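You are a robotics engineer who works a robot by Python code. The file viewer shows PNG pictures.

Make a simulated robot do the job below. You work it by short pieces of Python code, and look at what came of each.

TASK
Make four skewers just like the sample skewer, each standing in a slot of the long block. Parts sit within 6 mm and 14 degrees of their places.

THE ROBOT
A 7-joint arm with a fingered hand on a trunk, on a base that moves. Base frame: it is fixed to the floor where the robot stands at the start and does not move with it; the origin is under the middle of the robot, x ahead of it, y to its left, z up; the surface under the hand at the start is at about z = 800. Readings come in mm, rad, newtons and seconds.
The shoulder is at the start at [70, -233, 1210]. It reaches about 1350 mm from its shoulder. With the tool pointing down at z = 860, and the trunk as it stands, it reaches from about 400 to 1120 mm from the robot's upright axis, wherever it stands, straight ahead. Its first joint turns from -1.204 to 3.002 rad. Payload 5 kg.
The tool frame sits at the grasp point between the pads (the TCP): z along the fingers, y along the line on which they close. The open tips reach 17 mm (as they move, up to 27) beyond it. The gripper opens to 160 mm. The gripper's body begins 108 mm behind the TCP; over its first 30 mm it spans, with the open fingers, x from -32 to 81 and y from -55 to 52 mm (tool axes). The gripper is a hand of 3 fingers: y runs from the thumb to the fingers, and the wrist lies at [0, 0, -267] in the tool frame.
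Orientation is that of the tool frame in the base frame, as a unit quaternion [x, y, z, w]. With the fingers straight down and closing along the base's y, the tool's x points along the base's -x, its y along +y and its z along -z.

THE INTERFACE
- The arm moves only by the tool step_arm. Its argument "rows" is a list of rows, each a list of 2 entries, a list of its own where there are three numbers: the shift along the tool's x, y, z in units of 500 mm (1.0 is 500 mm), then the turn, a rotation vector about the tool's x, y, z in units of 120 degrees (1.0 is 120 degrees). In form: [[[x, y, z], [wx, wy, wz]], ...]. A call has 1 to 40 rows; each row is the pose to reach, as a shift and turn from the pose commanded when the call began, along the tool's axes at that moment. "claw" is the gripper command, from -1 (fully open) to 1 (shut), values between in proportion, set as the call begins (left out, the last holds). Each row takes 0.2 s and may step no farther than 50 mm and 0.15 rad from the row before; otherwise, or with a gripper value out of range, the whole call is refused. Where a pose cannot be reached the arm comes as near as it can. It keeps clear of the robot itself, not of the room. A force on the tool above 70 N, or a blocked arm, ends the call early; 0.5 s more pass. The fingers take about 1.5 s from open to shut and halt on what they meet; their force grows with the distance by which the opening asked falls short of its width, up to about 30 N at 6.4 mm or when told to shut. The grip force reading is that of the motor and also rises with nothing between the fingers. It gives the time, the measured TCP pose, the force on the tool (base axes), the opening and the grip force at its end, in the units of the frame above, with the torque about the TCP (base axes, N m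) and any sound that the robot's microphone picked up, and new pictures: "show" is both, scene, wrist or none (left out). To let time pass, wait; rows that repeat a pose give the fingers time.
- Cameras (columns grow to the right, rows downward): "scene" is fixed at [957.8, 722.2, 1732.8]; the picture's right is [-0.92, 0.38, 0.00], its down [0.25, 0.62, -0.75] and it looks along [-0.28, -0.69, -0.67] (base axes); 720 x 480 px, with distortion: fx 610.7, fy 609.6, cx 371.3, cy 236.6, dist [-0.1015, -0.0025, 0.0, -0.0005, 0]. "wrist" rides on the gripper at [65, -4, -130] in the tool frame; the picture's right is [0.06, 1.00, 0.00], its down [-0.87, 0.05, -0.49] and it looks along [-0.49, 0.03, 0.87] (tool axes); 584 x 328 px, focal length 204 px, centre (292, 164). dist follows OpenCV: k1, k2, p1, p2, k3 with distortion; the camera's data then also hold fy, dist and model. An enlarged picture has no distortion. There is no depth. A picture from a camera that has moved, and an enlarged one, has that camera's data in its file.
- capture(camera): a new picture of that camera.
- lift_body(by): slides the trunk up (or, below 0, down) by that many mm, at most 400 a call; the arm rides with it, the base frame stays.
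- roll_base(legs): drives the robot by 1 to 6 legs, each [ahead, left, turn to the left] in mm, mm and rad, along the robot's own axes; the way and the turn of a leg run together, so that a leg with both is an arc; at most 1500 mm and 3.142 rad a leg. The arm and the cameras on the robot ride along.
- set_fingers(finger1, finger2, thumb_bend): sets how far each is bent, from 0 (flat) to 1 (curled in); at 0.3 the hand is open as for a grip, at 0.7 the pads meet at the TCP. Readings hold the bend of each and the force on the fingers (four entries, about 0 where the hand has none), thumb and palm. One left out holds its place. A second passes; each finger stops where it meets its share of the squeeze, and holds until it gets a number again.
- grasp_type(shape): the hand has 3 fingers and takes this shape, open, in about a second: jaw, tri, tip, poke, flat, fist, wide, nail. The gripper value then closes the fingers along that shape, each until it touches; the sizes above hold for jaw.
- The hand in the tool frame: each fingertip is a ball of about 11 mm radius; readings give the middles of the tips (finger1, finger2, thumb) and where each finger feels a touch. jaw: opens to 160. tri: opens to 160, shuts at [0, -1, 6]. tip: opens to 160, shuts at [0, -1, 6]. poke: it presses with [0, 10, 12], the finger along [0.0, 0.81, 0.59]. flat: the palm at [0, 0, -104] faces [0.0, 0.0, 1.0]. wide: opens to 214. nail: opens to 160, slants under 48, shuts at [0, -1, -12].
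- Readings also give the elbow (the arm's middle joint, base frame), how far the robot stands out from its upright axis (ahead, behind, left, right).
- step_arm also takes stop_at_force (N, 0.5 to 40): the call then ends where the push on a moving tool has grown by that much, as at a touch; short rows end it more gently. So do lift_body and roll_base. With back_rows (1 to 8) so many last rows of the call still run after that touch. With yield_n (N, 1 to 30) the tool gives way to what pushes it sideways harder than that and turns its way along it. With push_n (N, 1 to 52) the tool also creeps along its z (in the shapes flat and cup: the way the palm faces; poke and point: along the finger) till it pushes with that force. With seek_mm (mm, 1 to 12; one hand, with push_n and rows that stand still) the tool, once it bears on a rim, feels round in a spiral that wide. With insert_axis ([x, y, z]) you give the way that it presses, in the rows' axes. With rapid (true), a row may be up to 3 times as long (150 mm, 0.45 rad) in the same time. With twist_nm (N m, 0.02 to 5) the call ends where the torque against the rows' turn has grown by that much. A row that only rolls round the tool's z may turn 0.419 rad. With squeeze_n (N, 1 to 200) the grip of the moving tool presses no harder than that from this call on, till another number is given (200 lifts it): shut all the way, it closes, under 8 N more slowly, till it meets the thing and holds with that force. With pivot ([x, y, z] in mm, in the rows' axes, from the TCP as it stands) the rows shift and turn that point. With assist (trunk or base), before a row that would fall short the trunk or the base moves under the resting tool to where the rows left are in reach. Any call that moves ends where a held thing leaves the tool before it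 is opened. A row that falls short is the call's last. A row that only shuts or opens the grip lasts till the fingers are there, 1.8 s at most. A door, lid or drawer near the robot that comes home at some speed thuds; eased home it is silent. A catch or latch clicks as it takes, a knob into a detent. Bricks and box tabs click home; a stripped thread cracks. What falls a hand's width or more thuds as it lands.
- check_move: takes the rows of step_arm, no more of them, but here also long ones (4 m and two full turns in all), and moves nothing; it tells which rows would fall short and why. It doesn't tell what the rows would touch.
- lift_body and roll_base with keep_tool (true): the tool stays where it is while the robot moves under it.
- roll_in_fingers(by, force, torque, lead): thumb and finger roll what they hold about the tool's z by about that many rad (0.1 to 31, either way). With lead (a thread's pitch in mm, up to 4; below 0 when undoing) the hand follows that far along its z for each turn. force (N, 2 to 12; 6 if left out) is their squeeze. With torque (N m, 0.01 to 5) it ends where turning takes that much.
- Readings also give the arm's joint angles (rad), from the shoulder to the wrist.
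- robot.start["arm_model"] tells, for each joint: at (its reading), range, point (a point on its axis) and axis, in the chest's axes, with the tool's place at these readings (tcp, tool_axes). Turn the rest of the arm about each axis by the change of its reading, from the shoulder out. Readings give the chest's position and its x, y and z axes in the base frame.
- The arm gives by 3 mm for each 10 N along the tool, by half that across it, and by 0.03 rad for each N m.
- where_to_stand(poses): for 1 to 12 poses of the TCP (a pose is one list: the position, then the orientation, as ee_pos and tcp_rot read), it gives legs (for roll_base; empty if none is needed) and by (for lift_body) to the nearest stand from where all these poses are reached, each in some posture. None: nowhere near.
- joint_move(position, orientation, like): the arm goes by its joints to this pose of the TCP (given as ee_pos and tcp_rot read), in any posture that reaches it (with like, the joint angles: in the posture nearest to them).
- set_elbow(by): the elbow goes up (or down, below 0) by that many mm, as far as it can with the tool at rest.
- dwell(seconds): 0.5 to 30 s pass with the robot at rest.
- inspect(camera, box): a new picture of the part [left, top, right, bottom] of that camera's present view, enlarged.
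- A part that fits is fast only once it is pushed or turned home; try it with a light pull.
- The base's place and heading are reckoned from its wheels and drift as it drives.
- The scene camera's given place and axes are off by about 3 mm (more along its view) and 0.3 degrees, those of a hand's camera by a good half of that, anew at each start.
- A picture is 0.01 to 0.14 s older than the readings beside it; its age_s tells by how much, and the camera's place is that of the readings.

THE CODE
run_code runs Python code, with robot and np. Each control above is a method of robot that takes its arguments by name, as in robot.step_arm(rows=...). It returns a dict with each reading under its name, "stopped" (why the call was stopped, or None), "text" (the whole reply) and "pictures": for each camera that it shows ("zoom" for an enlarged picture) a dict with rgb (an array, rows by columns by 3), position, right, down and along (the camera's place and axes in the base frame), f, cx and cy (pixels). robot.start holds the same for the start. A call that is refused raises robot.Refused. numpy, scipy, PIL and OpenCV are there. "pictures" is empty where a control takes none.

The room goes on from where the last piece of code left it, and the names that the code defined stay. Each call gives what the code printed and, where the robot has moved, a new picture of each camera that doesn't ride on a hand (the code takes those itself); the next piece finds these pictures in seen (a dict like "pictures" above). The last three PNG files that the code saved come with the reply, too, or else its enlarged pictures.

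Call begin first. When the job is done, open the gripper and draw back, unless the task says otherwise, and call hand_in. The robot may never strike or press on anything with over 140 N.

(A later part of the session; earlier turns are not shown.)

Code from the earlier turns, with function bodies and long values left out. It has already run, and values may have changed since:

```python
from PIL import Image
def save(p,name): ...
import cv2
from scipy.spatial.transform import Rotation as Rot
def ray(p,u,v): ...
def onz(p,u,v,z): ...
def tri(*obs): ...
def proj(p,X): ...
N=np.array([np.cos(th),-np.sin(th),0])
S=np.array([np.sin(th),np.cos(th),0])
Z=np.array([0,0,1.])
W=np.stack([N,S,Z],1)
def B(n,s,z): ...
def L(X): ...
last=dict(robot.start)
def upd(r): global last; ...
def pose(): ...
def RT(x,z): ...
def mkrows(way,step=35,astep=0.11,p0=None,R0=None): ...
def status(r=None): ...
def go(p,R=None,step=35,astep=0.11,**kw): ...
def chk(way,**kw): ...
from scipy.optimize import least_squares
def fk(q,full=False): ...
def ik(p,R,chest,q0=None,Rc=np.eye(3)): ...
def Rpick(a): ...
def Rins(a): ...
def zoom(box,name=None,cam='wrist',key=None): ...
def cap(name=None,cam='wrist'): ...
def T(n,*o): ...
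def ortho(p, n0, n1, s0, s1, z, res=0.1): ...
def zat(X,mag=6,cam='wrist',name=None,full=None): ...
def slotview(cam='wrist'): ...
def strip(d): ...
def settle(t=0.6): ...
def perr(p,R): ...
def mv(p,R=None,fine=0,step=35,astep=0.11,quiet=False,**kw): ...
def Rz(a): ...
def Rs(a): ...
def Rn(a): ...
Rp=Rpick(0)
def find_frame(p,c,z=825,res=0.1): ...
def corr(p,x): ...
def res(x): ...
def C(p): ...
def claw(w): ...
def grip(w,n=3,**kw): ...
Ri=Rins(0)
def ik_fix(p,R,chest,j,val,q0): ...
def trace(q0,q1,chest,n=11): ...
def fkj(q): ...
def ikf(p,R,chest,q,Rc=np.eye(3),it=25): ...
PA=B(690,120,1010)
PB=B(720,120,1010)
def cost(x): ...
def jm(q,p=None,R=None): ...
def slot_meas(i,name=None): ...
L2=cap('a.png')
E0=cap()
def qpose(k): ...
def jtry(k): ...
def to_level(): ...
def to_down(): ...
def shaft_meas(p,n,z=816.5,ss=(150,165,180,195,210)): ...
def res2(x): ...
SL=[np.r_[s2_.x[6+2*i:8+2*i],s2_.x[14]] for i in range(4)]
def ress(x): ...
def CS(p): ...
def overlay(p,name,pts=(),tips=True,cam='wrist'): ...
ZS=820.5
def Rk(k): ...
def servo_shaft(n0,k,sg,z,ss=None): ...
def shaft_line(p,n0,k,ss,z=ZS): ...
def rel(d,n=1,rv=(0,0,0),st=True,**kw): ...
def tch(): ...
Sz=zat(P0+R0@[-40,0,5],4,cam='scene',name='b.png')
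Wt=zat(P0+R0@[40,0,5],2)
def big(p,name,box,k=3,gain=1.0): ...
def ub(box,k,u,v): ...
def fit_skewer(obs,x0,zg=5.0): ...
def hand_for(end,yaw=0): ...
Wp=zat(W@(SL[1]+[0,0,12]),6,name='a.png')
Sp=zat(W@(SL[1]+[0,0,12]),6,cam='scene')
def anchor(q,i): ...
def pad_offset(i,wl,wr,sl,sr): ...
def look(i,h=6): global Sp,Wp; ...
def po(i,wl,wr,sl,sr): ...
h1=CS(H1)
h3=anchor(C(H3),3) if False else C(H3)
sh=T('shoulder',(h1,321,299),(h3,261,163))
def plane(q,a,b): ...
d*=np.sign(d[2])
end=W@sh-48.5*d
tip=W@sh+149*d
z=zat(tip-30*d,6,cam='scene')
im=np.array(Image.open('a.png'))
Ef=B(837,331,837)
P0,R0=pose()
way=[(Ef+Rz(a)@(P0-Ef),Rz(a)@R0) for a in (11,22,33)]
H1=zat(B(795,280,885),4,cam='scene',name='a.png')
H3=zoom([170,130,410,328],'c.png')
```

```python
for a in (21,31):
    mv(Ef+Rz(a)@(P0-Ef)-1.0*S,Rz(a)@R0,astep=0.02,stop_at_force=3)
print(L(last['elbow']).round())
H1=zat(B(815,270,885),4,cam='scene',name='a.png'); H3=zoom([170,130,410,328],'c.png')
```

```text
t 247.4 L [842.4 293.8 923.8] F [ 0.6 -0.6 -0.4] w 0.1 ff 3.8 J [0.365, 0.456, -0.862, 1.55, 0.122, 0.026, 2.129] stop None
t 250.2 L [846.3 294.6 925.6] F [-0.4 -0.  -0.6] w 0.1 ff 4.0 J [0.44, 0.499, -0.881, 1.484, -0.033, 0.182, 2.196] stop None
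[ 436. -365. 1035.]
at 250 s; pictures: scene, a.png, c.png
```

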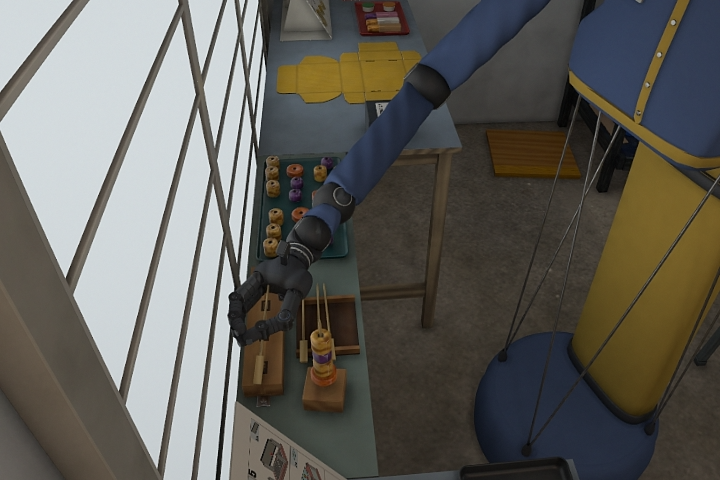

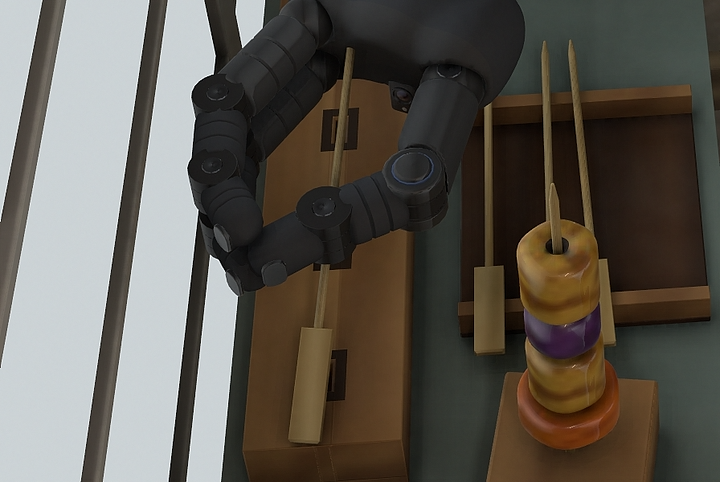

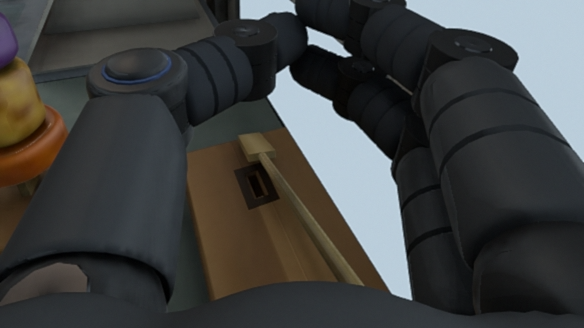

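```python
P1,R1=pose()
Ef=B(839,331,837); sup=P1+R1@np.array([3,18,-114.]); v=sup-Ef; Lh=np.linalg.norm(v); hd=np.r_[v[:2],0]/np.linalg.norm(v[:2]); th0=np.arcsin(v[2]/Lh)
print(L(sup).round(),Lh,np.degrees(th0),L(hd).round(2))
def low(thd,pitch):
    t=np.radians(thd); sp=Ef+(Lh+1.5)*(hd*np.cos(t)+Z*np.sin(t))
    R=R1@Rot.from_rotvec([0,-np.radians(pitch),0]).as_matrix()
    return sp-R@np.array([3,18,-114.]),R
for thd,pt in ((26,2.5),(20,5)):
    p,R=low(thd,pt); print(L(p).round(),L(R[:,2]).round(2),L(p-R[:,2]*330).round())
    mv(p,R,step=3,astep=0.02,stop_at_force=2.5)
H1=zat(B(815,270,875),4,cam='scene',name='a.png'); H3=zoom([170,130,410,328],'c.png')
```

```text
[815. 184. 930.] 175.72087030629208 31.827728053146995 [-0.16 -0.99  0.  ]
[845. 285. 906.] [ 0.42  0.91 -0.05] [705. -14. 923.]
t 252.7 L [845.4 285.3 906.5] F [-0.1 -0.1 -0.6] w 0.1 ff 4.1 J [0.447, 0.517, -0.906, 1.478, -0.033, 0.166, 2.208] stop None
[843. 277. 884.] [ 0.42  0.9  -0.09] [704. -21. 915.]
t 255.6 L [842.9 275.7 882.5] F [-0.2 -0.6 -0.1] w 0.1 ff 4.3 J [0.443, 0.527, -0.911, 1.47, -0.065, 0.143, 2.21] stop None
at 256 s; pictures: scene, a.png, c.png
```

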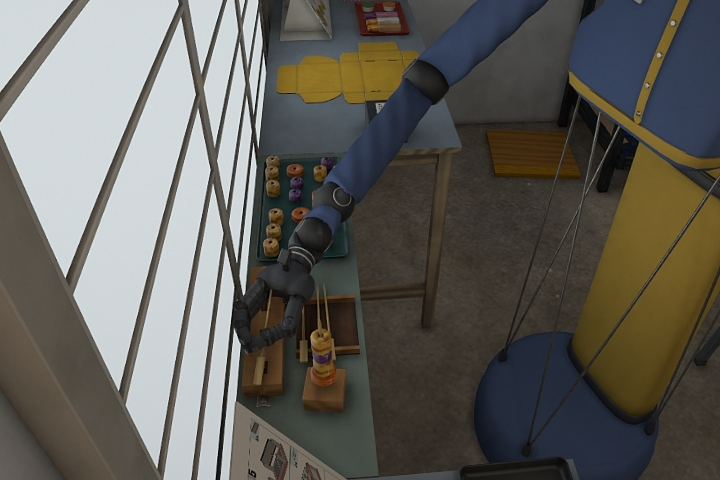

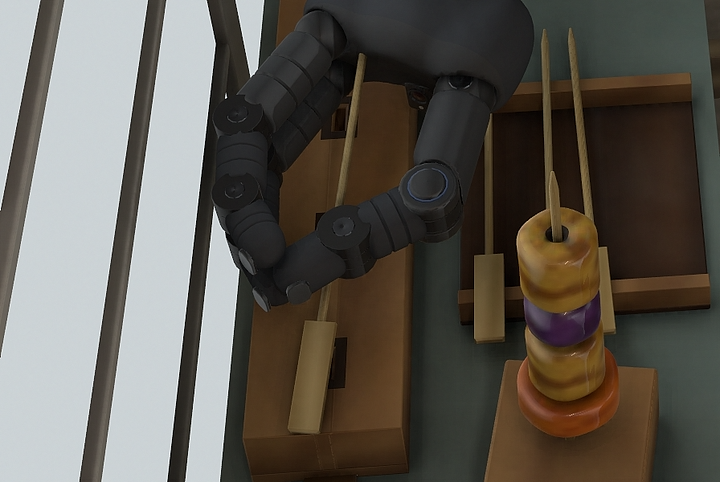

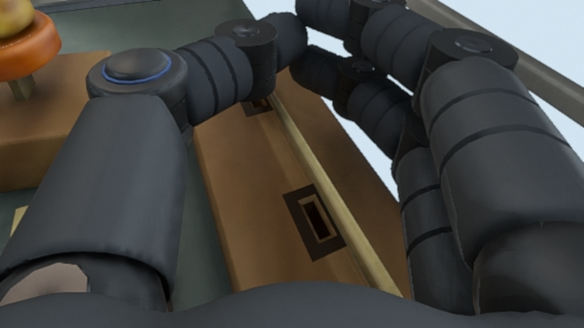

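```python
dd=np.array([-0.10,-0.94,0.32])
rel(dd*14,n=7,stop_at_force=2.5)
H1=zat(B(815,250,865),4,cam='scene',name='b.png')
rel(dd*14,n=7,stop_at_force=2.5)
H1=zat(B(815,250,865),4,cam='scene',name='a.png'); H3=zoom([170,130,410,328],'c.png')
```

```text
t 257.9 L [843.  263.2 887.2] F [0.3 0.2 0.9] w 0.1 ff 3.6 J [0.433, 0.548, -0.901, 1.492, -0.07, 0.143, 2.215] stop None
t 260.1 L [839.9 248.9 891. ] F [-0.8 -0.5 -0.5] w 0.1 ff 4.0 J [0.422, 0.569, -0.892, 1.511, -0.073, 0.147, 2.22] stop None
at 260 s; pictures: scene, b.png, a.png, c.png
```

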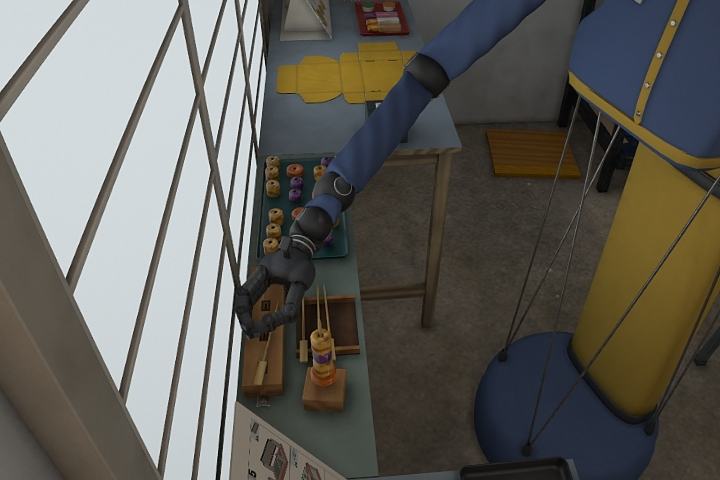

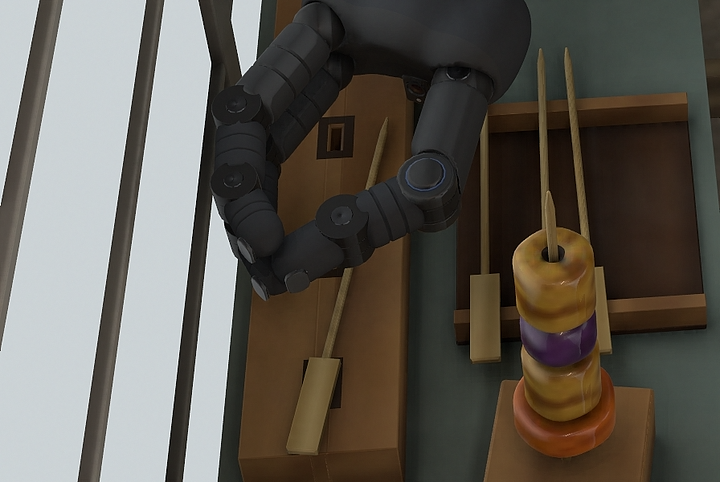

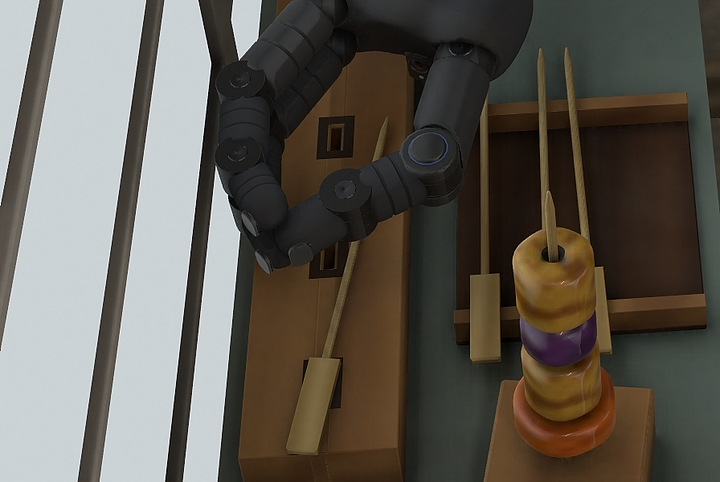

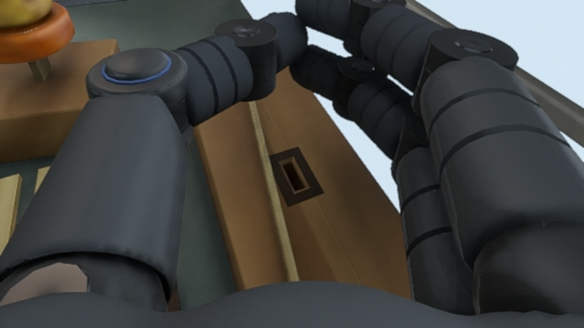

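```python
P1,R1=pose()
mv(P1+Z*70-N*20,R1,step=15)
mv(B(750,170,990),Rz(30)@Ri,step=20,astep=0.08)
mv(PB,Ri)
to_down()
r=upd(robot.grasp_type(shape='nail')); grip(14,8,squeeze_n=5)
mv(B(790,240,900),Rk(0.17))
K1=zat(B(822,240,838),1.7,name='a.png')
na,ka=shaft_line(K1,815,0.17,np.arange(160,281,8),z=838)
```

```text
t 262.2 L [820.5 248.7 961.9] F [ 0.3 -0.  -0.5] w 0.1 ff 4.1 J [0.426, 0.627, -0.878, 1.677, -0.084, 0.026, 2.269] stop None
t 264.8 L [749.2 171.4 988.9] F [ 0.8 -0.4  0.2] w 0.1 ff 3.9 J [0.07, 0.464, -0.801, 1.948, 0.599, -0.274, 1.829] stop None
t 266.8 L [ 720.4  119.2 1012.2] F [ 0.5  0.8 -0.7] w 0.1 ff 4.2 J [-0.023, 0.138, -0.768, 1.953, 1.112, -0.199, 1.363] stop None
t 272.5 L [ 677.5  141.7 1039.1] F [-0.1 -0.1  0.2] w 0.1 ff 3.7 J [0.154, 0.768, -1.002, 2.059, 0.567, -0.04, 1.004] stop None
t 274.0 L [ 663.4  148.9 1048. ] F [-0.6  0.6 -0.3] w 0.1 ff 4.4 J [0.358, 0.949, -1.084, 2.089, 0.234, 0.002, 0.834] stop None
t 276.1 L [ 655.8  151.  1049.4] F [-0.4 -0.7  0.7] w 0.1 ff 4.3 J [0.686, 1.047, -1.278, 2.101, -0.052, 0.016, 0.693] stop None
t 279.2 L [ 662.3  143.5 1038.2] F [ 0.2 -0.6 -0.7] w 0.1 ff 3.7 J [1.269, 0.958, -1.602, 2.047, -0.649, 0.03, 0.398] stop None
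t 282.0 L [ 689.7  119.1 1008.8] F [-0.   0.7  0.3] w 0.1 ff 4.3 J [1.724, 0.483, -2.032, 1.904, -1.161, 0.002, 0.124] stop None
w 15.0 ff 0.0 [[15.7, 17.5, -12.1], [-15.2, 18.1, -12.6], [0.1, -19.2, -13.6]] [0.1, 0.0, 0.1, 0.1, 0.0, 0.1] None
t 290.2 L [790.  243.4 902.7] F [ 0.5  0.1 -0.3] w 15.0 ff 0.1 J [1.578, 0.23, -2.059, 1.408, -1.093, 0.077, 0.098] stop None
POSE ERROR 4.4 0.003
line n190=813.68 k=0.1638 npts=3 res=0.03
at 290 s; pictures: scene, a.png
```

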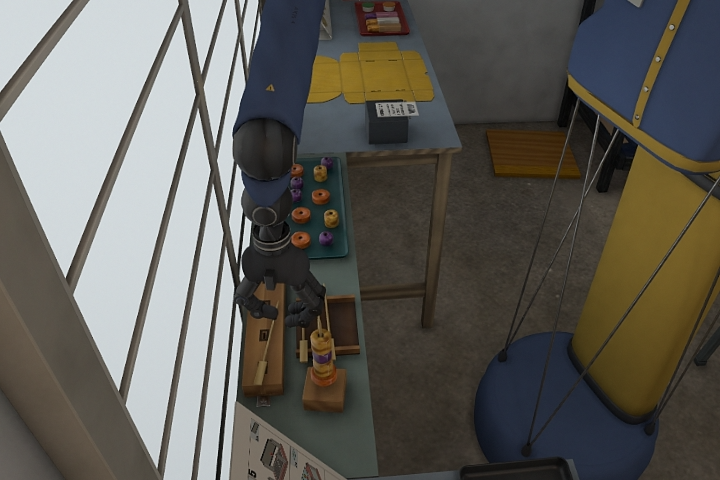

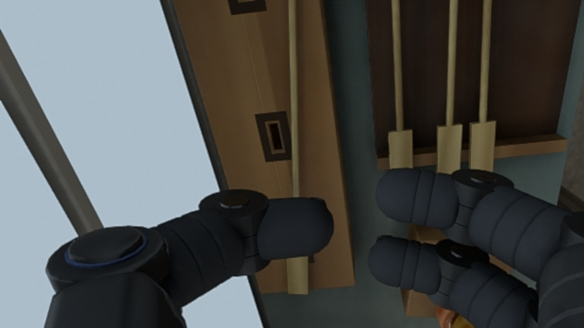

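```python
def barpos(obs):
    A=[];b=[]
    for q,u,v in obs:
        o,d=ray(q,u,v);o,d=L(o),L(d);nrm=np.array([-d[2],d[0]]);nrm/=np.linalg.norm(nrm);A.append(nrm);b.append(nrm@o[[0,2]])
    return np.linalg.lstsq(np.array(A),np.array(b),rcond=None)[0]
print('bar n,z',barpos([(C(L2),100,139),(C(K1),50,150),(C(E0),300,97)]))
def shaft_line(p,n0,k,ss,z=ZS):
    pts=[]
    for s_ in ss:
        n=n0+k*(s_-190)
        im=ortho(C(p),n-6,n+6,s_-1.5,s_+1.5,z,0.05).astype(float)
        if (im.sum(2)==0).any(): continue
        pr=(im[...,1]-0.5*im[...,2]).mean(1)
        m=pr>(pr.max()*0.35+pr.min()*0.65); i=np.where(m)[0]
        if len(i)==0: continue
        w_=(i[-1]-i[0])*0.05
        if 3.3<w_<4.7: pts.append((s_,n-6+(i[0]+i[-1])/2*0.05))
    pts=np.array(pts); k,n0=np.polyfit(pts[:,0]-190,pts[:,1],1)
    print('line n190=%.2f k=%.4f npts=%d res=%.2f'%(n0,k,len(pts),np.abs(n0+k*(pts[:,0]-190)-pts[:,1]).max())); return n0,k
sg=252
mv(B(na+ka*(sg-190)-0.7,sg,856),Rk(ka),step=12,stop_at_force=4)
G=zat(B(824,sg,838),2.2); overlay(G,'a.png'); na,ka=shaft_line(G,na,ka,np.arange(195,281,5),z=838)
zat(B(830,sg,860),4,cam='scene',name='b.png');
```

```text
bar n,z [917.34856337 884.68733423]
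t 293.7 L [823.  250.7 855. ] F [-0.5  0.5 -0.6] w 15.0 ff 0.0 J [1.517, 0.183, -2.084, 1.246, -1.056, 0.101, 0.007] stop None
line n190=814.83 k=0.1641 npts=7 res=0.03
at 294 s; pictures: scene, a.png, b.png
```

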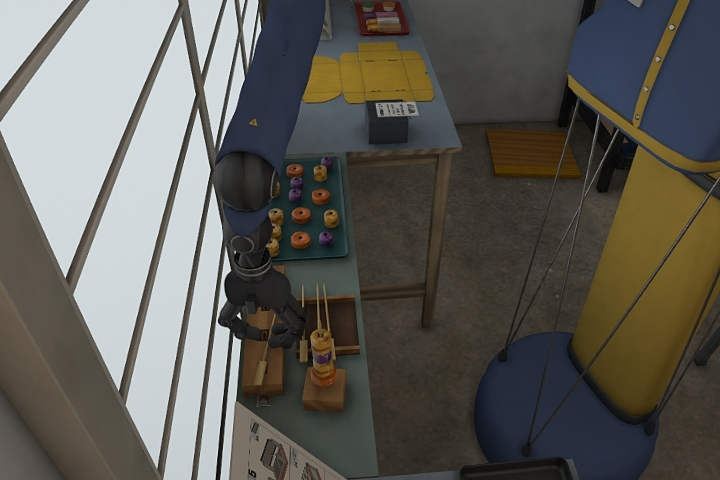

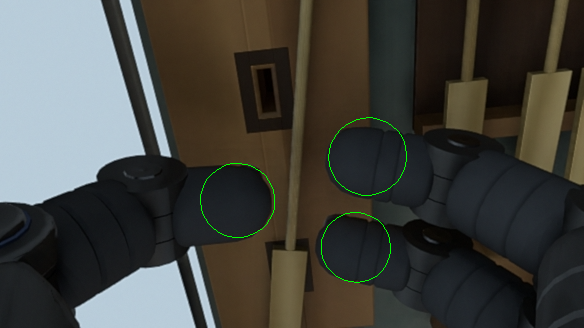

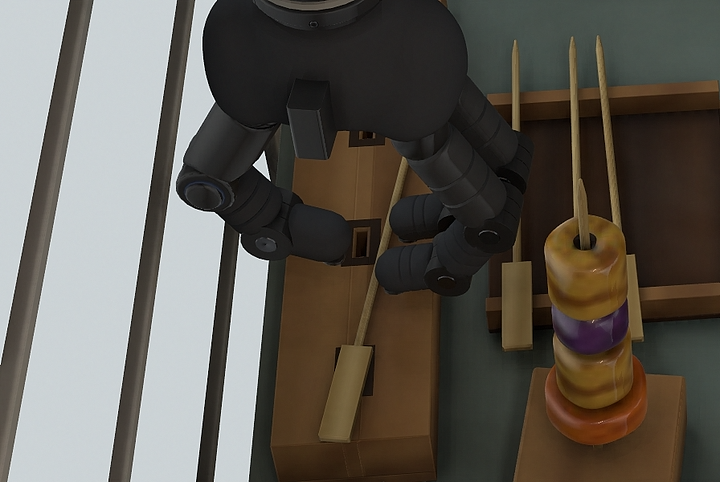

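```python
mv(B(na+ka*(sg-190)-0.7,sg,843),Rk(ka),step=4,stop_at_force=3)
ZR=[[0,0,0],[0,0,0]]
r=upd(robot.step_arm(rows=[ZR]*6,push_n=3)); status(); tch()
r=upd(robot.step_arm(rows=[ZR]*5,push_n=3,claw=1,squeeze_n=5)); status(); tch(); print(r['fingertips'])
G=zat(B(824,sg,838),2.8,name='a.png')
zat(B(830,sg,850),6,cam='scene',name='b.png');
```

```text
t 295.5 L [825.5 250.4 843.6] F [0.5 0.6 0.6] w 15.0 ff 0.0 J [1.501, 0.176, -2.091, 1.223, -1.045, 0.103, -0.014] stop None
t 297.0 L [825.  251.1 837.4] F [-0.2 -0.5  0.1] w 15.0 ff 0.0 J [1.494, 0.173, -2.093, 1.215, -1.042, 0.101, -0.017] stop None
   w 15.0 ff 0.0 [0.0, 0.0, 0.0, 0.0, 0.0, 0.1] touch None
t 298.9 L [826.7 251.  834.7] F [-0.4 -0.   2.6] w 0.0 ff 5.5 J [1.491, 0.173, -2.093, 1.213, -1.038, 0.099, -0.019] stop None
   w 0.0 ff 5.5 [1.1, 2.2, 0.1, 0.0, 2.5, 0.0] touch [[8.8, -2.6, -8.1], [-18.3, -1.7, -5.7], [-4.3, -2.5, -6.6]]
[[14.8, 6.3, -12.0], [-15.4, 6.1, -13.1], [0.5, -8.8, -14.5]]
at 299 s; pictures: scene, a.png, b.png
```

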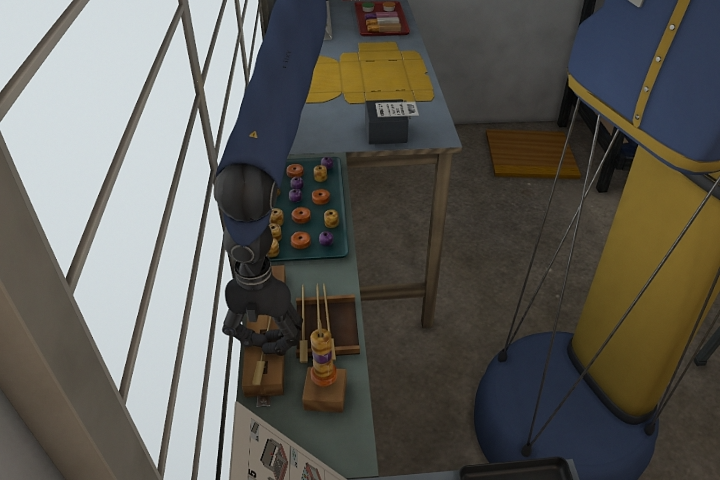

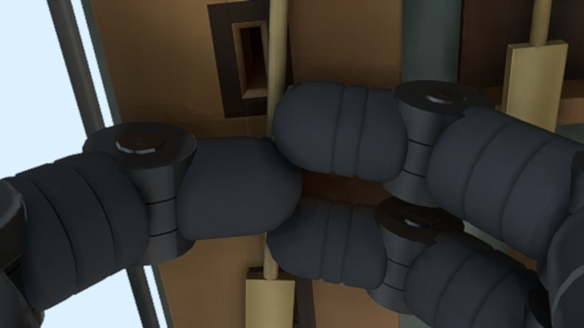

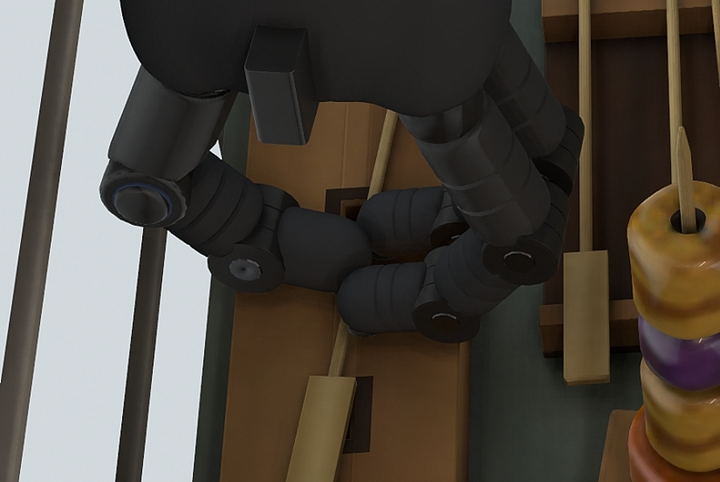

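```python
rel([0,0,3]); grip(14,5)
G=zat(B(824,sg,838),2.2); na,ka=shaft_line(G,na,ka,np.arange(195,281,4),z=838)
mv(B(na+ka*(sg-190)-0.7,sg,837),Rk(ka),step=4,stop_at_force=3)
for k in range(3):
    r=upd(robot.step_arm(rows=[ZR]*6,push_n=3)); status(); tch()
    if r['mean force'][2]>2.2: break
r=upd(robot.step_arm(rows=[ZR]*5,push_n=3,claw=1,squeeze_n=5)); status(); tch(); print(r['fingertips'])
G=zat(B(824,sg,838),2.8,name='a.png')
zat(B(830,sg,850),6,cam='scene',name='b.png');
```

```text
t 300.0 L [825.8 250.  837.5] F [-0.5  0.7  0.8] w 0.0 ff 5.5 J [1.494, 0.175, -2.091, 1.215, -1.042, 0.099, -0.017] stop None
w 13.2 ff 0.0 [[14.4, 17.3, -11.0], [-14.8, 17.7, -10.7], [0.3, -18.4, -13.2]] [0.1, 0.0, 0.0, 0.0, 0.1, 0.0] None
line n190=820.86 k=0.1326 npts=10 res=0.12
t 303.1 L [829.  253.  836.5] F [0.  0.2 1. ] w 13.2 ff 0.1 J [1.494, 0.173, -2.093, 1.208, -1.031, 0.106, -0.047] stop None
t 304.5 L [828.1 253.3 834.9] F [ 1.1 -0.2  3.8] w 14.0 ff 0.0 J [1.489, 0.171, -2.094, 1.203, -1.028, 0.105, -0.051] stop None
   w 14.0 ff 0.0 [1.4, 0.4, 0.0, 0.1, 1.7, 0.1] touch [[15.2, 17.0, -1.6], [-15.0, 17.9, -1.1], [-0.1, -19.4, -1.1]]
t 305.9 L [828.1 253.2 834.8] F [0.8 0.1 3.1] w 14.5 ff 0.1 J [1.489, 0.171, -2.094, 1.203, -1.028, 0.105, -0.051] stop None
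   w 14.5 ff 0.1 [1.3, 0.5, 0.0, 0.1, 1.3, 0.1] touch [[14.5, 17.4, -1.5], [-15.1, 17.8, -0.9], [0.2, -19.2, -2.1]]
t 307.4 L [828.1 253.1 834.4] F [-0.8 -0.1  3.7] w 0.0 ff 5.1 J [1.489, 0.171, -2.094, 1.203, -1.028, 0.105, -0.051] stop None
   w 0.0 ff 5.1 [1.8, 3.7, 0.0, 0.0, 4.8, 0.0] touch [[16.3, 3.9, -3.1], [-13.5, 2.0, -2.6], [-3.5, -5.5, -3.0]]
[[15.8, 7.8, -11.8], [-15.0, 7.5, -12.2], [-0.5, -10.9, -13.5]]
at 307 s; pictures: scene, a.png, b.png
```

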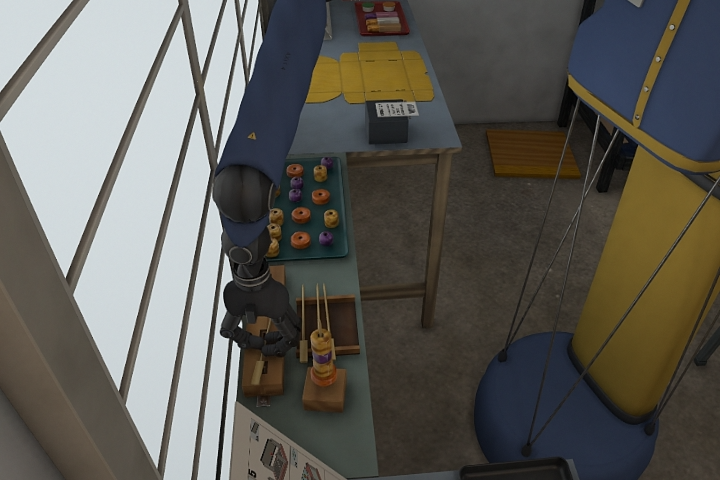

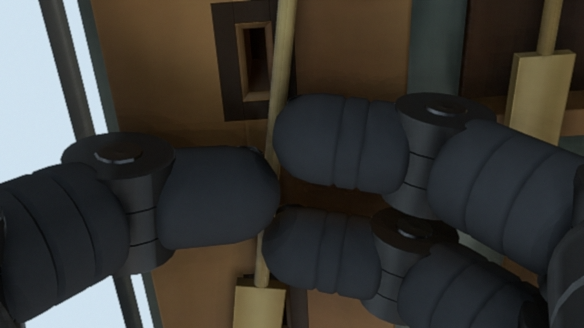

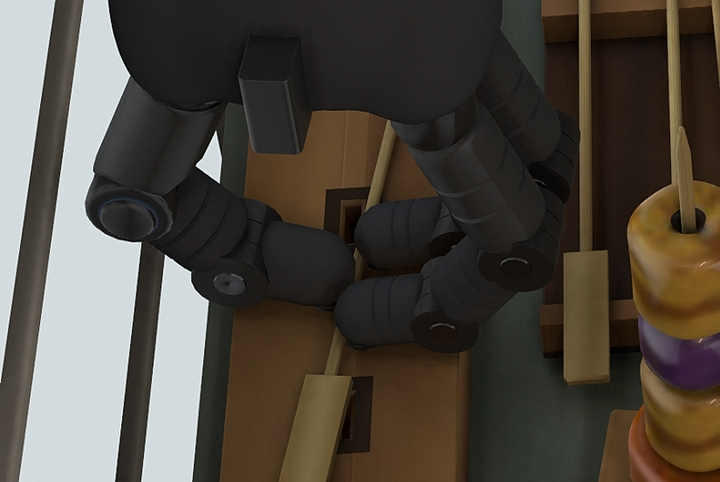

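```python
rel([0,0,8],n=2); tch(); print(last['fingertips'])
rel([0,0,8],n=2); tch(); settle(2); tch()
P0,R0=pose()
G=zat(P0+R0@[-30,0,0],2.2,name='a.png')
zat(P0,5,cam='scene',name='b.png');
```

```text
t 308.7 L [827.8 253.5 839.7] F [-0.6  0.  -0.3] w 0.0 ff 5.0 J [1.496, 0.175, -2.089, 1.213, -1.035, 0.105, -0.047] stop None
   w 0.0 ff 5.0 [1.3, 2.2, 0.0, 0.0, 2.7, 0.0] touch [[17.6, -0.4, -4.8], [-12.8, -0.7, -4.9], [-2.3, -3.3, -4.1]]
[[15.8, 7.8, -11.8], [-15.0, 7.5, -12.2], [-0.5, -10.9, -13.5]]
t 310.0 L [829.1 253.5 849.2] F [ 0.7  0.3 -0.2] w 0.0 ff 5.4 J [1.504, 0.18, -2.084, 1.223, -1.044, 0.106, -0.042] stop None
   w 0.0 ff 5.4 [1.3, 2.2, 0.0, 0.0, 2.7, 0.0] touch [[16.1, 0.4, -4.4], [-13.8, 0.3, -3.1], [-3.0, -2.8, -3.3]]
   w 0.0 ff 4.3 [1.2, 2.2, 0.1, 0.0, 2.7, 0.1] touch [[16.8, -0.8, -3.5], [-12.6, 0.1, -4.2], [-3.2, -2.8, -4.2]]
at 312 s; pictures: scene, a.png, b.png
```

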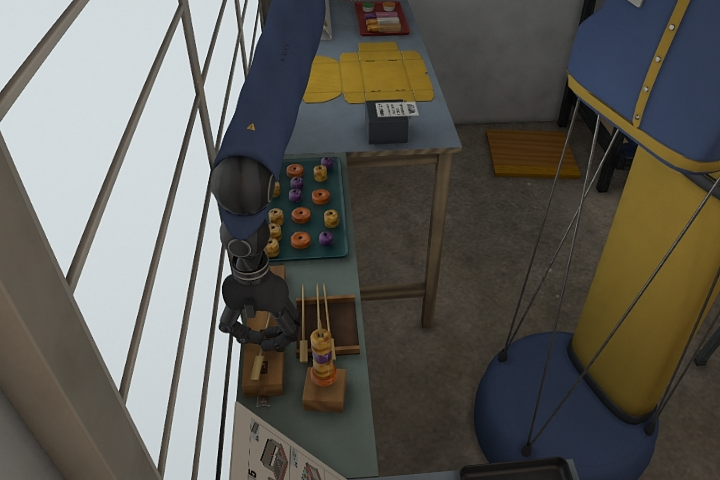

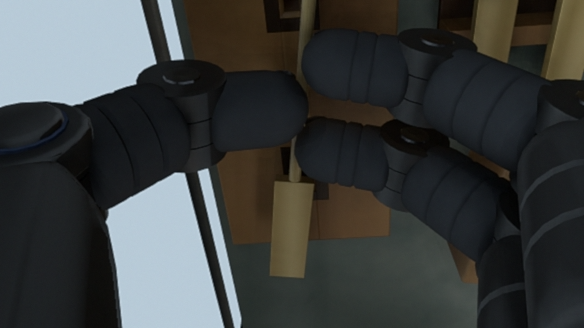

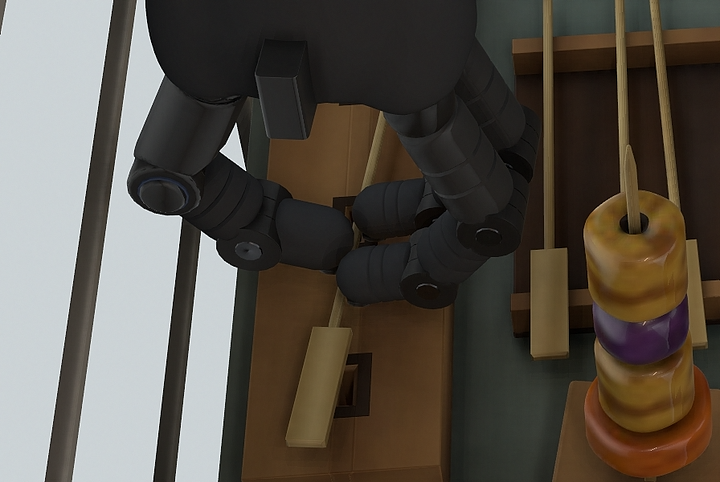

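```python
G0=G
settle(15); tch()
P0,R0=pose()
G=zat(P0+R0@[-30,0,0],2.2)
Image.fromarray(np.hstack([G0['rgb'][:,190:390],G['rgb'][:,190:390]]).astype(np.uint8)).resize((1200,984)).save('a.png')
```

```text
w 0.0 ff 5.1 [1.7, 2.1, 0.1, 0.0, 4.0, 0.0] touch [[12.2, 0.1, -4.3], [-17.1, -0.2, -3.9], [-2.9, -3.1, -3.6]]
at 327 s; pictures: scene, a.png
```

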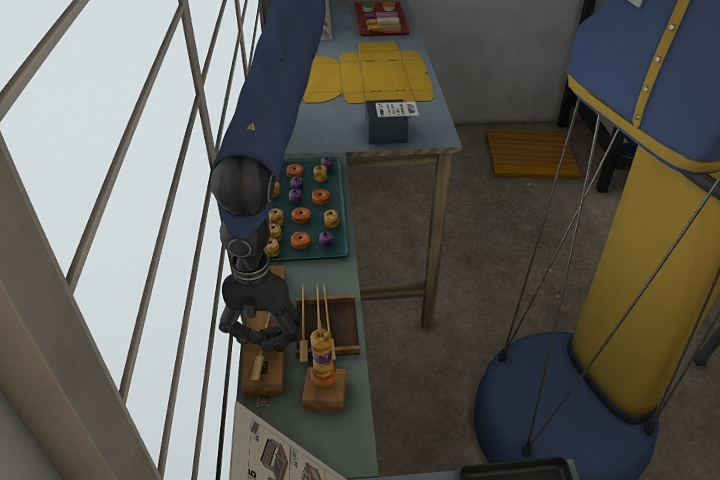

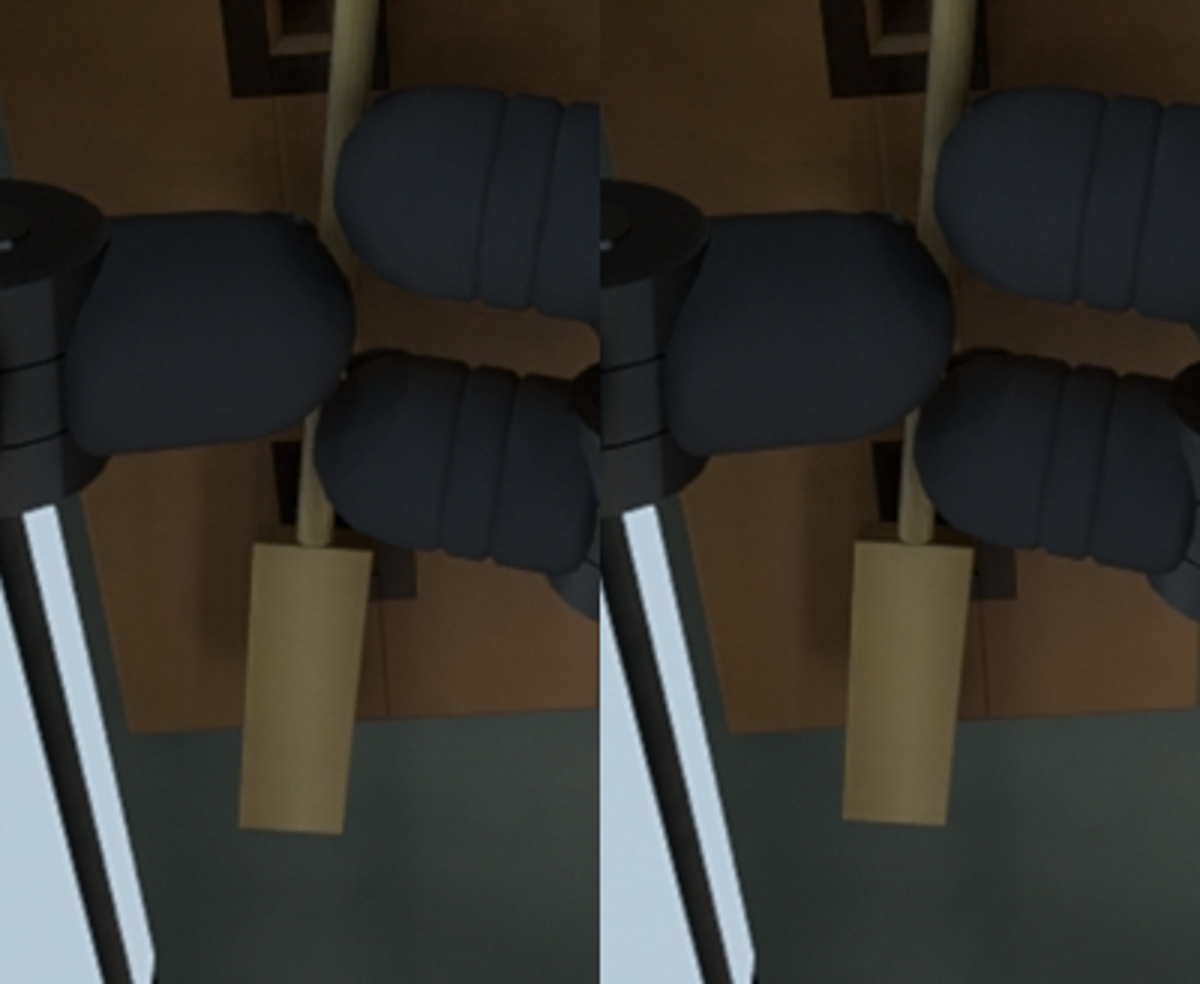

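```python
P0,R0=pose()
mv(B(800,200,900),R0,step=15); mv(B(740,140,990),Rp,step=20); tch(); mv(PA,Rp,step=20)
to_level(); tch()
mv(B(800,190,950),Ri,step=20); tch()
P0,R0=pose()
def look_sk(off):
    global Wp,Sp,Wt,Sz
    P0,R0=pose()
    Wp=zat(P0+R0@[off,0,0],4.5); Sp=zat(P0+R0@[off,0,0],6,cam='scene'); Wt=zat(P0+R0@[70,0,0],1.5); Sz=zat(P0+R0@[30,0,0],4,cam='scene')
    big(Wp,'a.png',[192,20,392,310],3,1.8); big(Sp,'b.png',[260,110,460,380],3,1.3)
    im=np.zeros((482,1304,3),np.uint8); im[:328,:584]=Wt['rgb']; im[:,584:]=Sz['rgb']; Image.fromarray(im).save('c.png')
look_sk(-58)
```

```text
t 329.3 L [799.3 201.  900.1] F [-0.5 -1.2  0.1] w 0.0 ff 5.5 J [1.574, 0.305, -2.054, 1.456, -1.087, 0.051, 0.03] stop None
t 331.8 L [740.7 138.6 988.6] F [ 0.1 -0.3  0. ] w 0.0 ff 4.7 J [1.707, 0.443, -2.047, 1.761, -1.136, 0.038, 0.033] stop None
   w 0.0 ff 4.7 [1.5, 2.0, 0.0, 0.1, 4.0, 0.0] touch [[12.7, 0.1, -4.1], [-17.0, -0.1, -4.8], [-3.5, -3.1, -3.8]]
t 333.5 L [ 688.8  119.8 1011.9] F [ 0.2 -0.4 -0.2] w 0.0 ff 5.3 J [1.73, 0.483, -2.023, 1.913, -1.173, 0.002, 0.133] stop None
t 336.3 L [ 662.4  141.3 1038.6] F [0.7 0.  0. ] w 0.0 ff 4.7 J [1.283, 0.956, -1.611, 2.049, -0.654, 0.031, 0.408] stop None
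t 339.5 L [ 655.9  149.9 1050.1] F [-0.   0.4  0.5] w 0.0 ff 5.0 J [0.716, 1.052, -1.309, 2.107, -0.04, 0.017, 0.698] stop None
t 342.2 L [ 663.1  149.3 1045.3] F [ 0.3 -0.3  0. ] w 0.0 ff 5.4 J [0.38, 0.962, -1.103, 2.101, 0.239, -0.012, 0.836] stop None
t 350.4 L [ 720.3  121.3 1010.8] F [ 0.3 -0.7  0. ] w 0.0 ff 4.7 J [-0.009, 0.152, -0.784, 1.96, 1.126, -0.216, 1.368] stop None
   w 0.0 ff 4.7 [1.1, 3.7, 0.0, 0.1, 4.0, 0.0] touch [[18.4, 0.1, -3.9], [-12.0, -1.5, -3.8], [-4.1, -3.9, -2.7]]
t 353.5 L [801.7 190.3 949.8] F [-0.4  0.6  0. ] w 0.0 ff 5.6 J [0.12, 0.056, -0.752, 1.649, 1.063, -0.166, 1.524] stop None
   w 0.0 ff 5.6 [1.1, 3.9, 0.0, 0.0, 4.2, 0.0] touch [[18.6, -0.3, -3.1], [-12.0, -0.6, -3.1], [-4.3, -2.8, -2.5]]
at 354 s; pictures: scene, a.png, b.png, c.png
```

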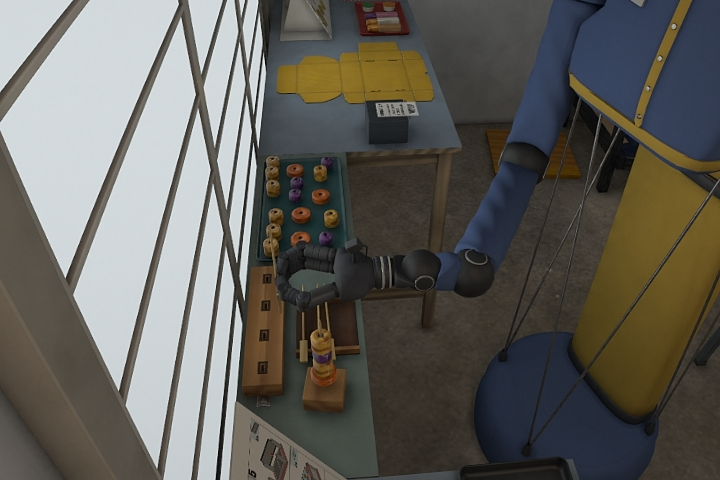

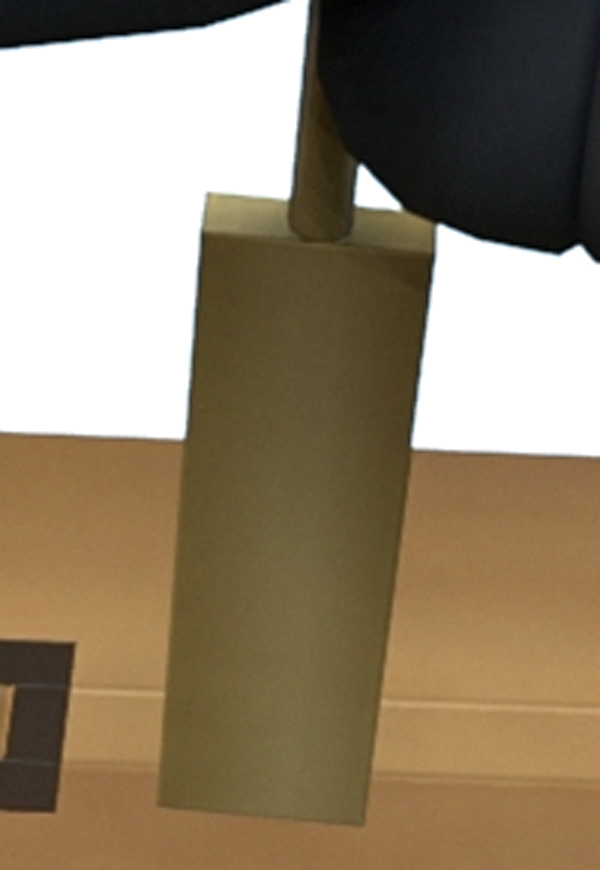

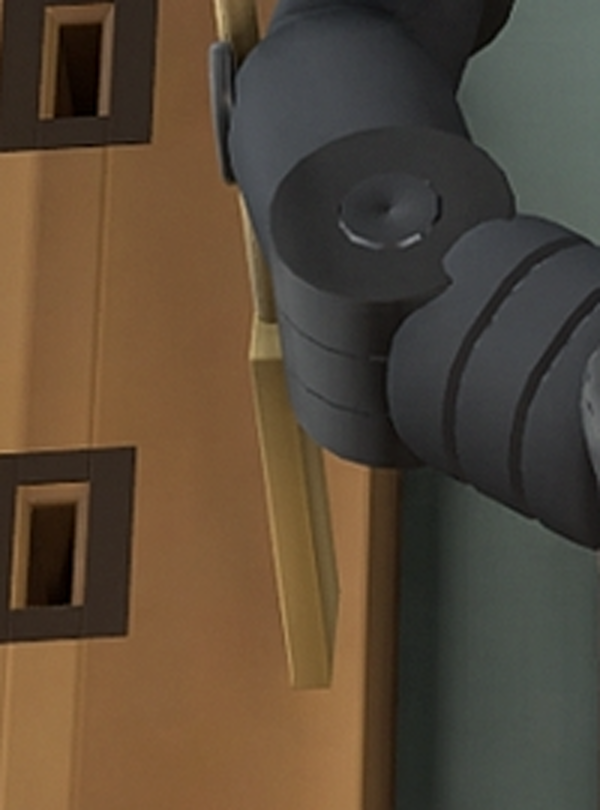

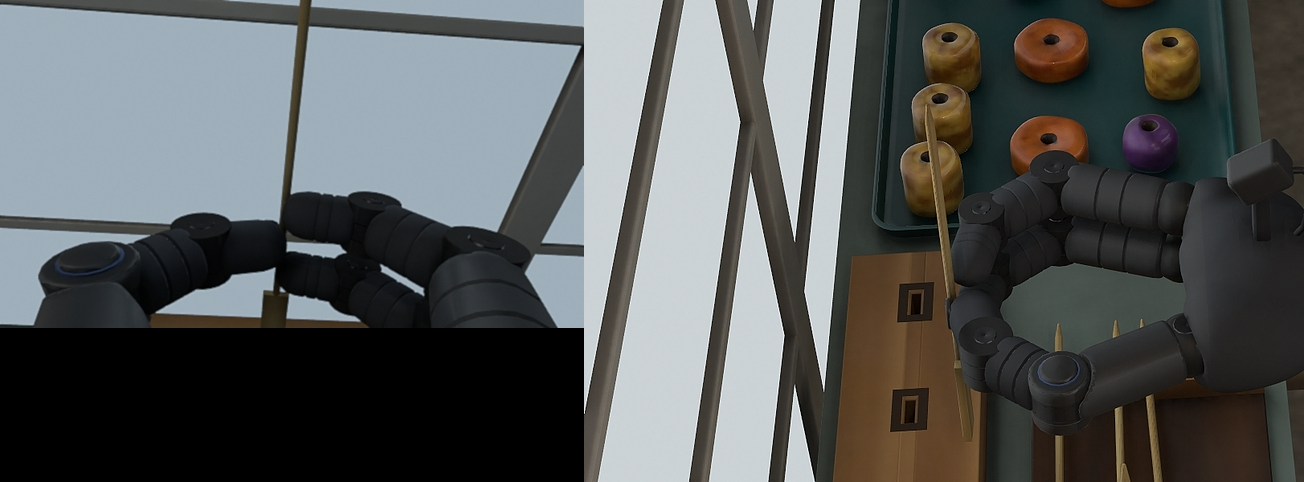

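```python
def fit_skewer(obs,x0,gp_t=(0,0.3,5.0),sig=0.7):
    P0,R0=pose(); gp=P0+R0@np.array(gp_t)
    def f(x):
        R=Rot.from_rotvec(x[3:6]).as_matrix(); out=[]
        for q,loc,uv in obs:
            loc=np.array(loc,float); loc[2]={0:0,50:x[6],200:x[7]}[int(loc[2])]; loc[1]*=6.9/7
            sc_=q['position'][2]>1500
            X=W@(x[:3]+R@loc+(x[8:11] if sc_ else 0)); out+=list((proj(q,X)-uv)/q['f']*np.linalg.norm(X-q['position'])/(0.25 if sc_ else 0.1))
        d=L(gp)-x[:3]; d=R.T@d
        return np.r_[out,d[:2]/sig,x[8:11]/1.2,(x[6]-48.3)/0.4,(x[7]-197.6)/1]
    s=least_squares(f,np.r_[x0,0,0,0,50,200,0,0,0],x_scale=[1,1,1,.01,.01,.01,1,1,1,1,1])
    print('end',s.x[:3].round(2),'rot deg (n,s,z)',np.degrees(s.x[3:6]).round(2),'len',s.x[6:8].round(1),'sceneoff',s.x[8:].round(1),'maxres',np.abs(s.fun).max().round(1))
    E,RE=W@s.x[:3],W@Rot.from_rotvec(s.x[3:6]).as_matrix()
    return R0.T@(E-P0),R0.T@RE
def mkobs(w,sc,tip):
    wq,sq=C(Wp),CS(Sp); o=[]
    for loc,uv in zip([(-2,7,50),(-2,-7,50),(2,7,50),(2,-7,50),(-2,7,0),(-2,-7,0)],w):
        if uv: o.append((wq,loc,ub([192,20],3,*uv)))
    for loc,uv in zip([(2,7,50),(-2,7,50),(2,7,0),(-2,7,0)],sc):
        if uv: o.append((sq,loc,ub([260,110],3,*uv)))
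    o.append((CS(Sz),(0,0,200),(tip[0]-584,tip[1]))); return o
obs=mkobs([(202,233),(434,253),(206,192),None,(159,804),(364,826)],[(250,360),None,(292,688),(330,686)],(927,104))
e_t,Re_t=fit_skewer(obs,[798,191,866],gp_t=(0,-1.7,-3.3),sig=1.0); print(e_t.round(2))
p,R=hand_for(W@(SL[2]+[0,0,7])); print(L(p),L(R).round(3))
mv(p+Z*15,R,step=12); mv(p,R,step=10); tch(); look(2)
```

```text
end [797.88 194.2  864.77] rot deg (n,s,z) [ 1.83 -0.45 -2.43] len [ 48.7 198.2] sceneoff [-0.3 -1.4  1.2] maxres 1.7
[-85.05  -3.55  -3.88]
[835.13565377 222.5789291  927.91755451] [[ 0.007  0.047  0.999]
 [ 0.028 -0.999  0.047]
 [ 1.     0.027 -0.008]]
t 355.3 L [835.6 221.2 943.7] F [-1.   0.1  0.1] w 0.0 ff 5.1 J [0.183, 0.044, -0.752, 1.56, 1.009, -0.182, 1.543] stop None
t 356.9 L [833.7 222.6 927.3] F [0.2 0.4 0.1] w 0.0 ff 5.3 J [0.176, 0.037, -0.749, 1.536, 1.002, -0.169, 1.562] stop None
   w 0.0 ff 5.3 [1.7, 3.8, 0.0, 0.0, 5.0, 0.1] touch [[17.6, 0.4, -4.0], [-13.1, -0.4, -4.3], [-2.6, -3.1, -3.0]]
at 357 s; pictures: scene, a.png
```

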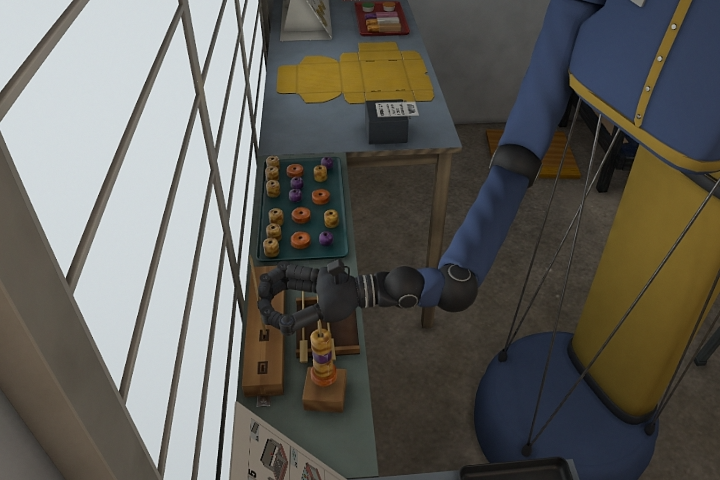

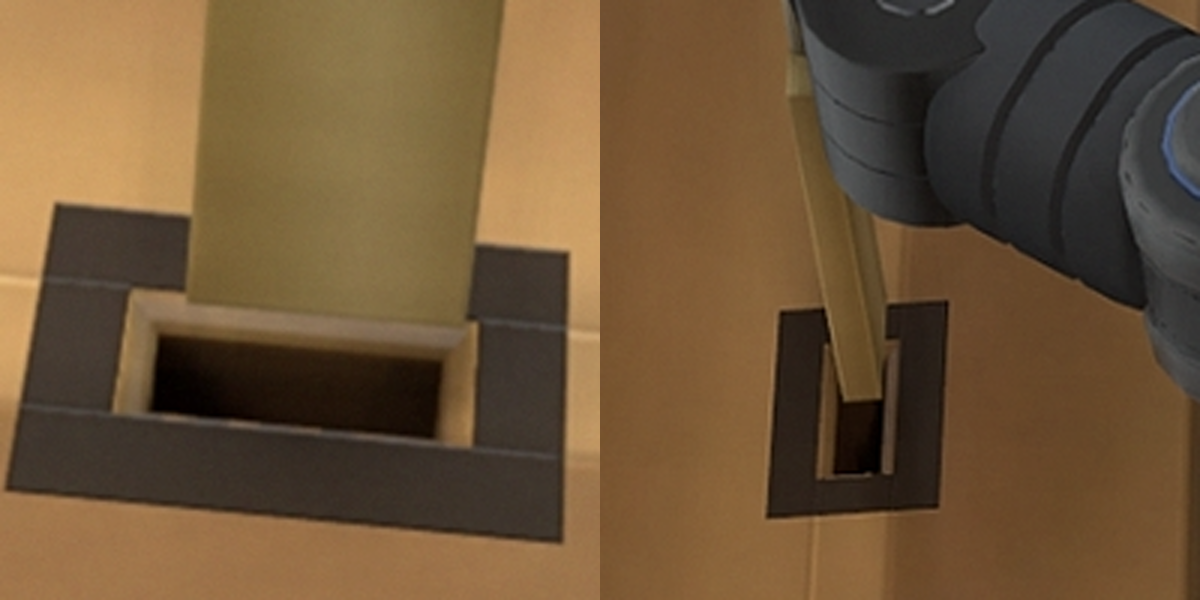

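```python
x=po(2,(187,302),(466,324),(843,401),(881,400))
rel([-x[0],-x[1],-(x[2]-2.5)],n=2); tch(); look(2)
```

```text
frame [1.64 2.04 0.  ] 0.66 [27.7 17.9]
  frame [-0.07  0.25  0.  ] 0.76 [27.9 17.9]
offset [-1.37 -1.12  8.27] yaw 1.3 res [ 0.01  0.04 -0.04  0.   -0.06  0.02 -0.02 -0.11]
t 358.1 L [835.9 225.1 921.4] F [-0.3 -0.4  0.3] w 0.0 ff 5.0 J [0.183, 0.04, -0.759, 1.517, 1.007, -0.168, 1.58] stop None
   w 0.0 ff 5.0 [1.8, 3.9, 0.0, 0.0, 5.2, 0.0] touch [[16.2, 1.2, -3.5], [-13.4, -0.5, -4.2], [-3.3, -3.4, -3.0]]
at 358 s; pictures: scene, a.png
```

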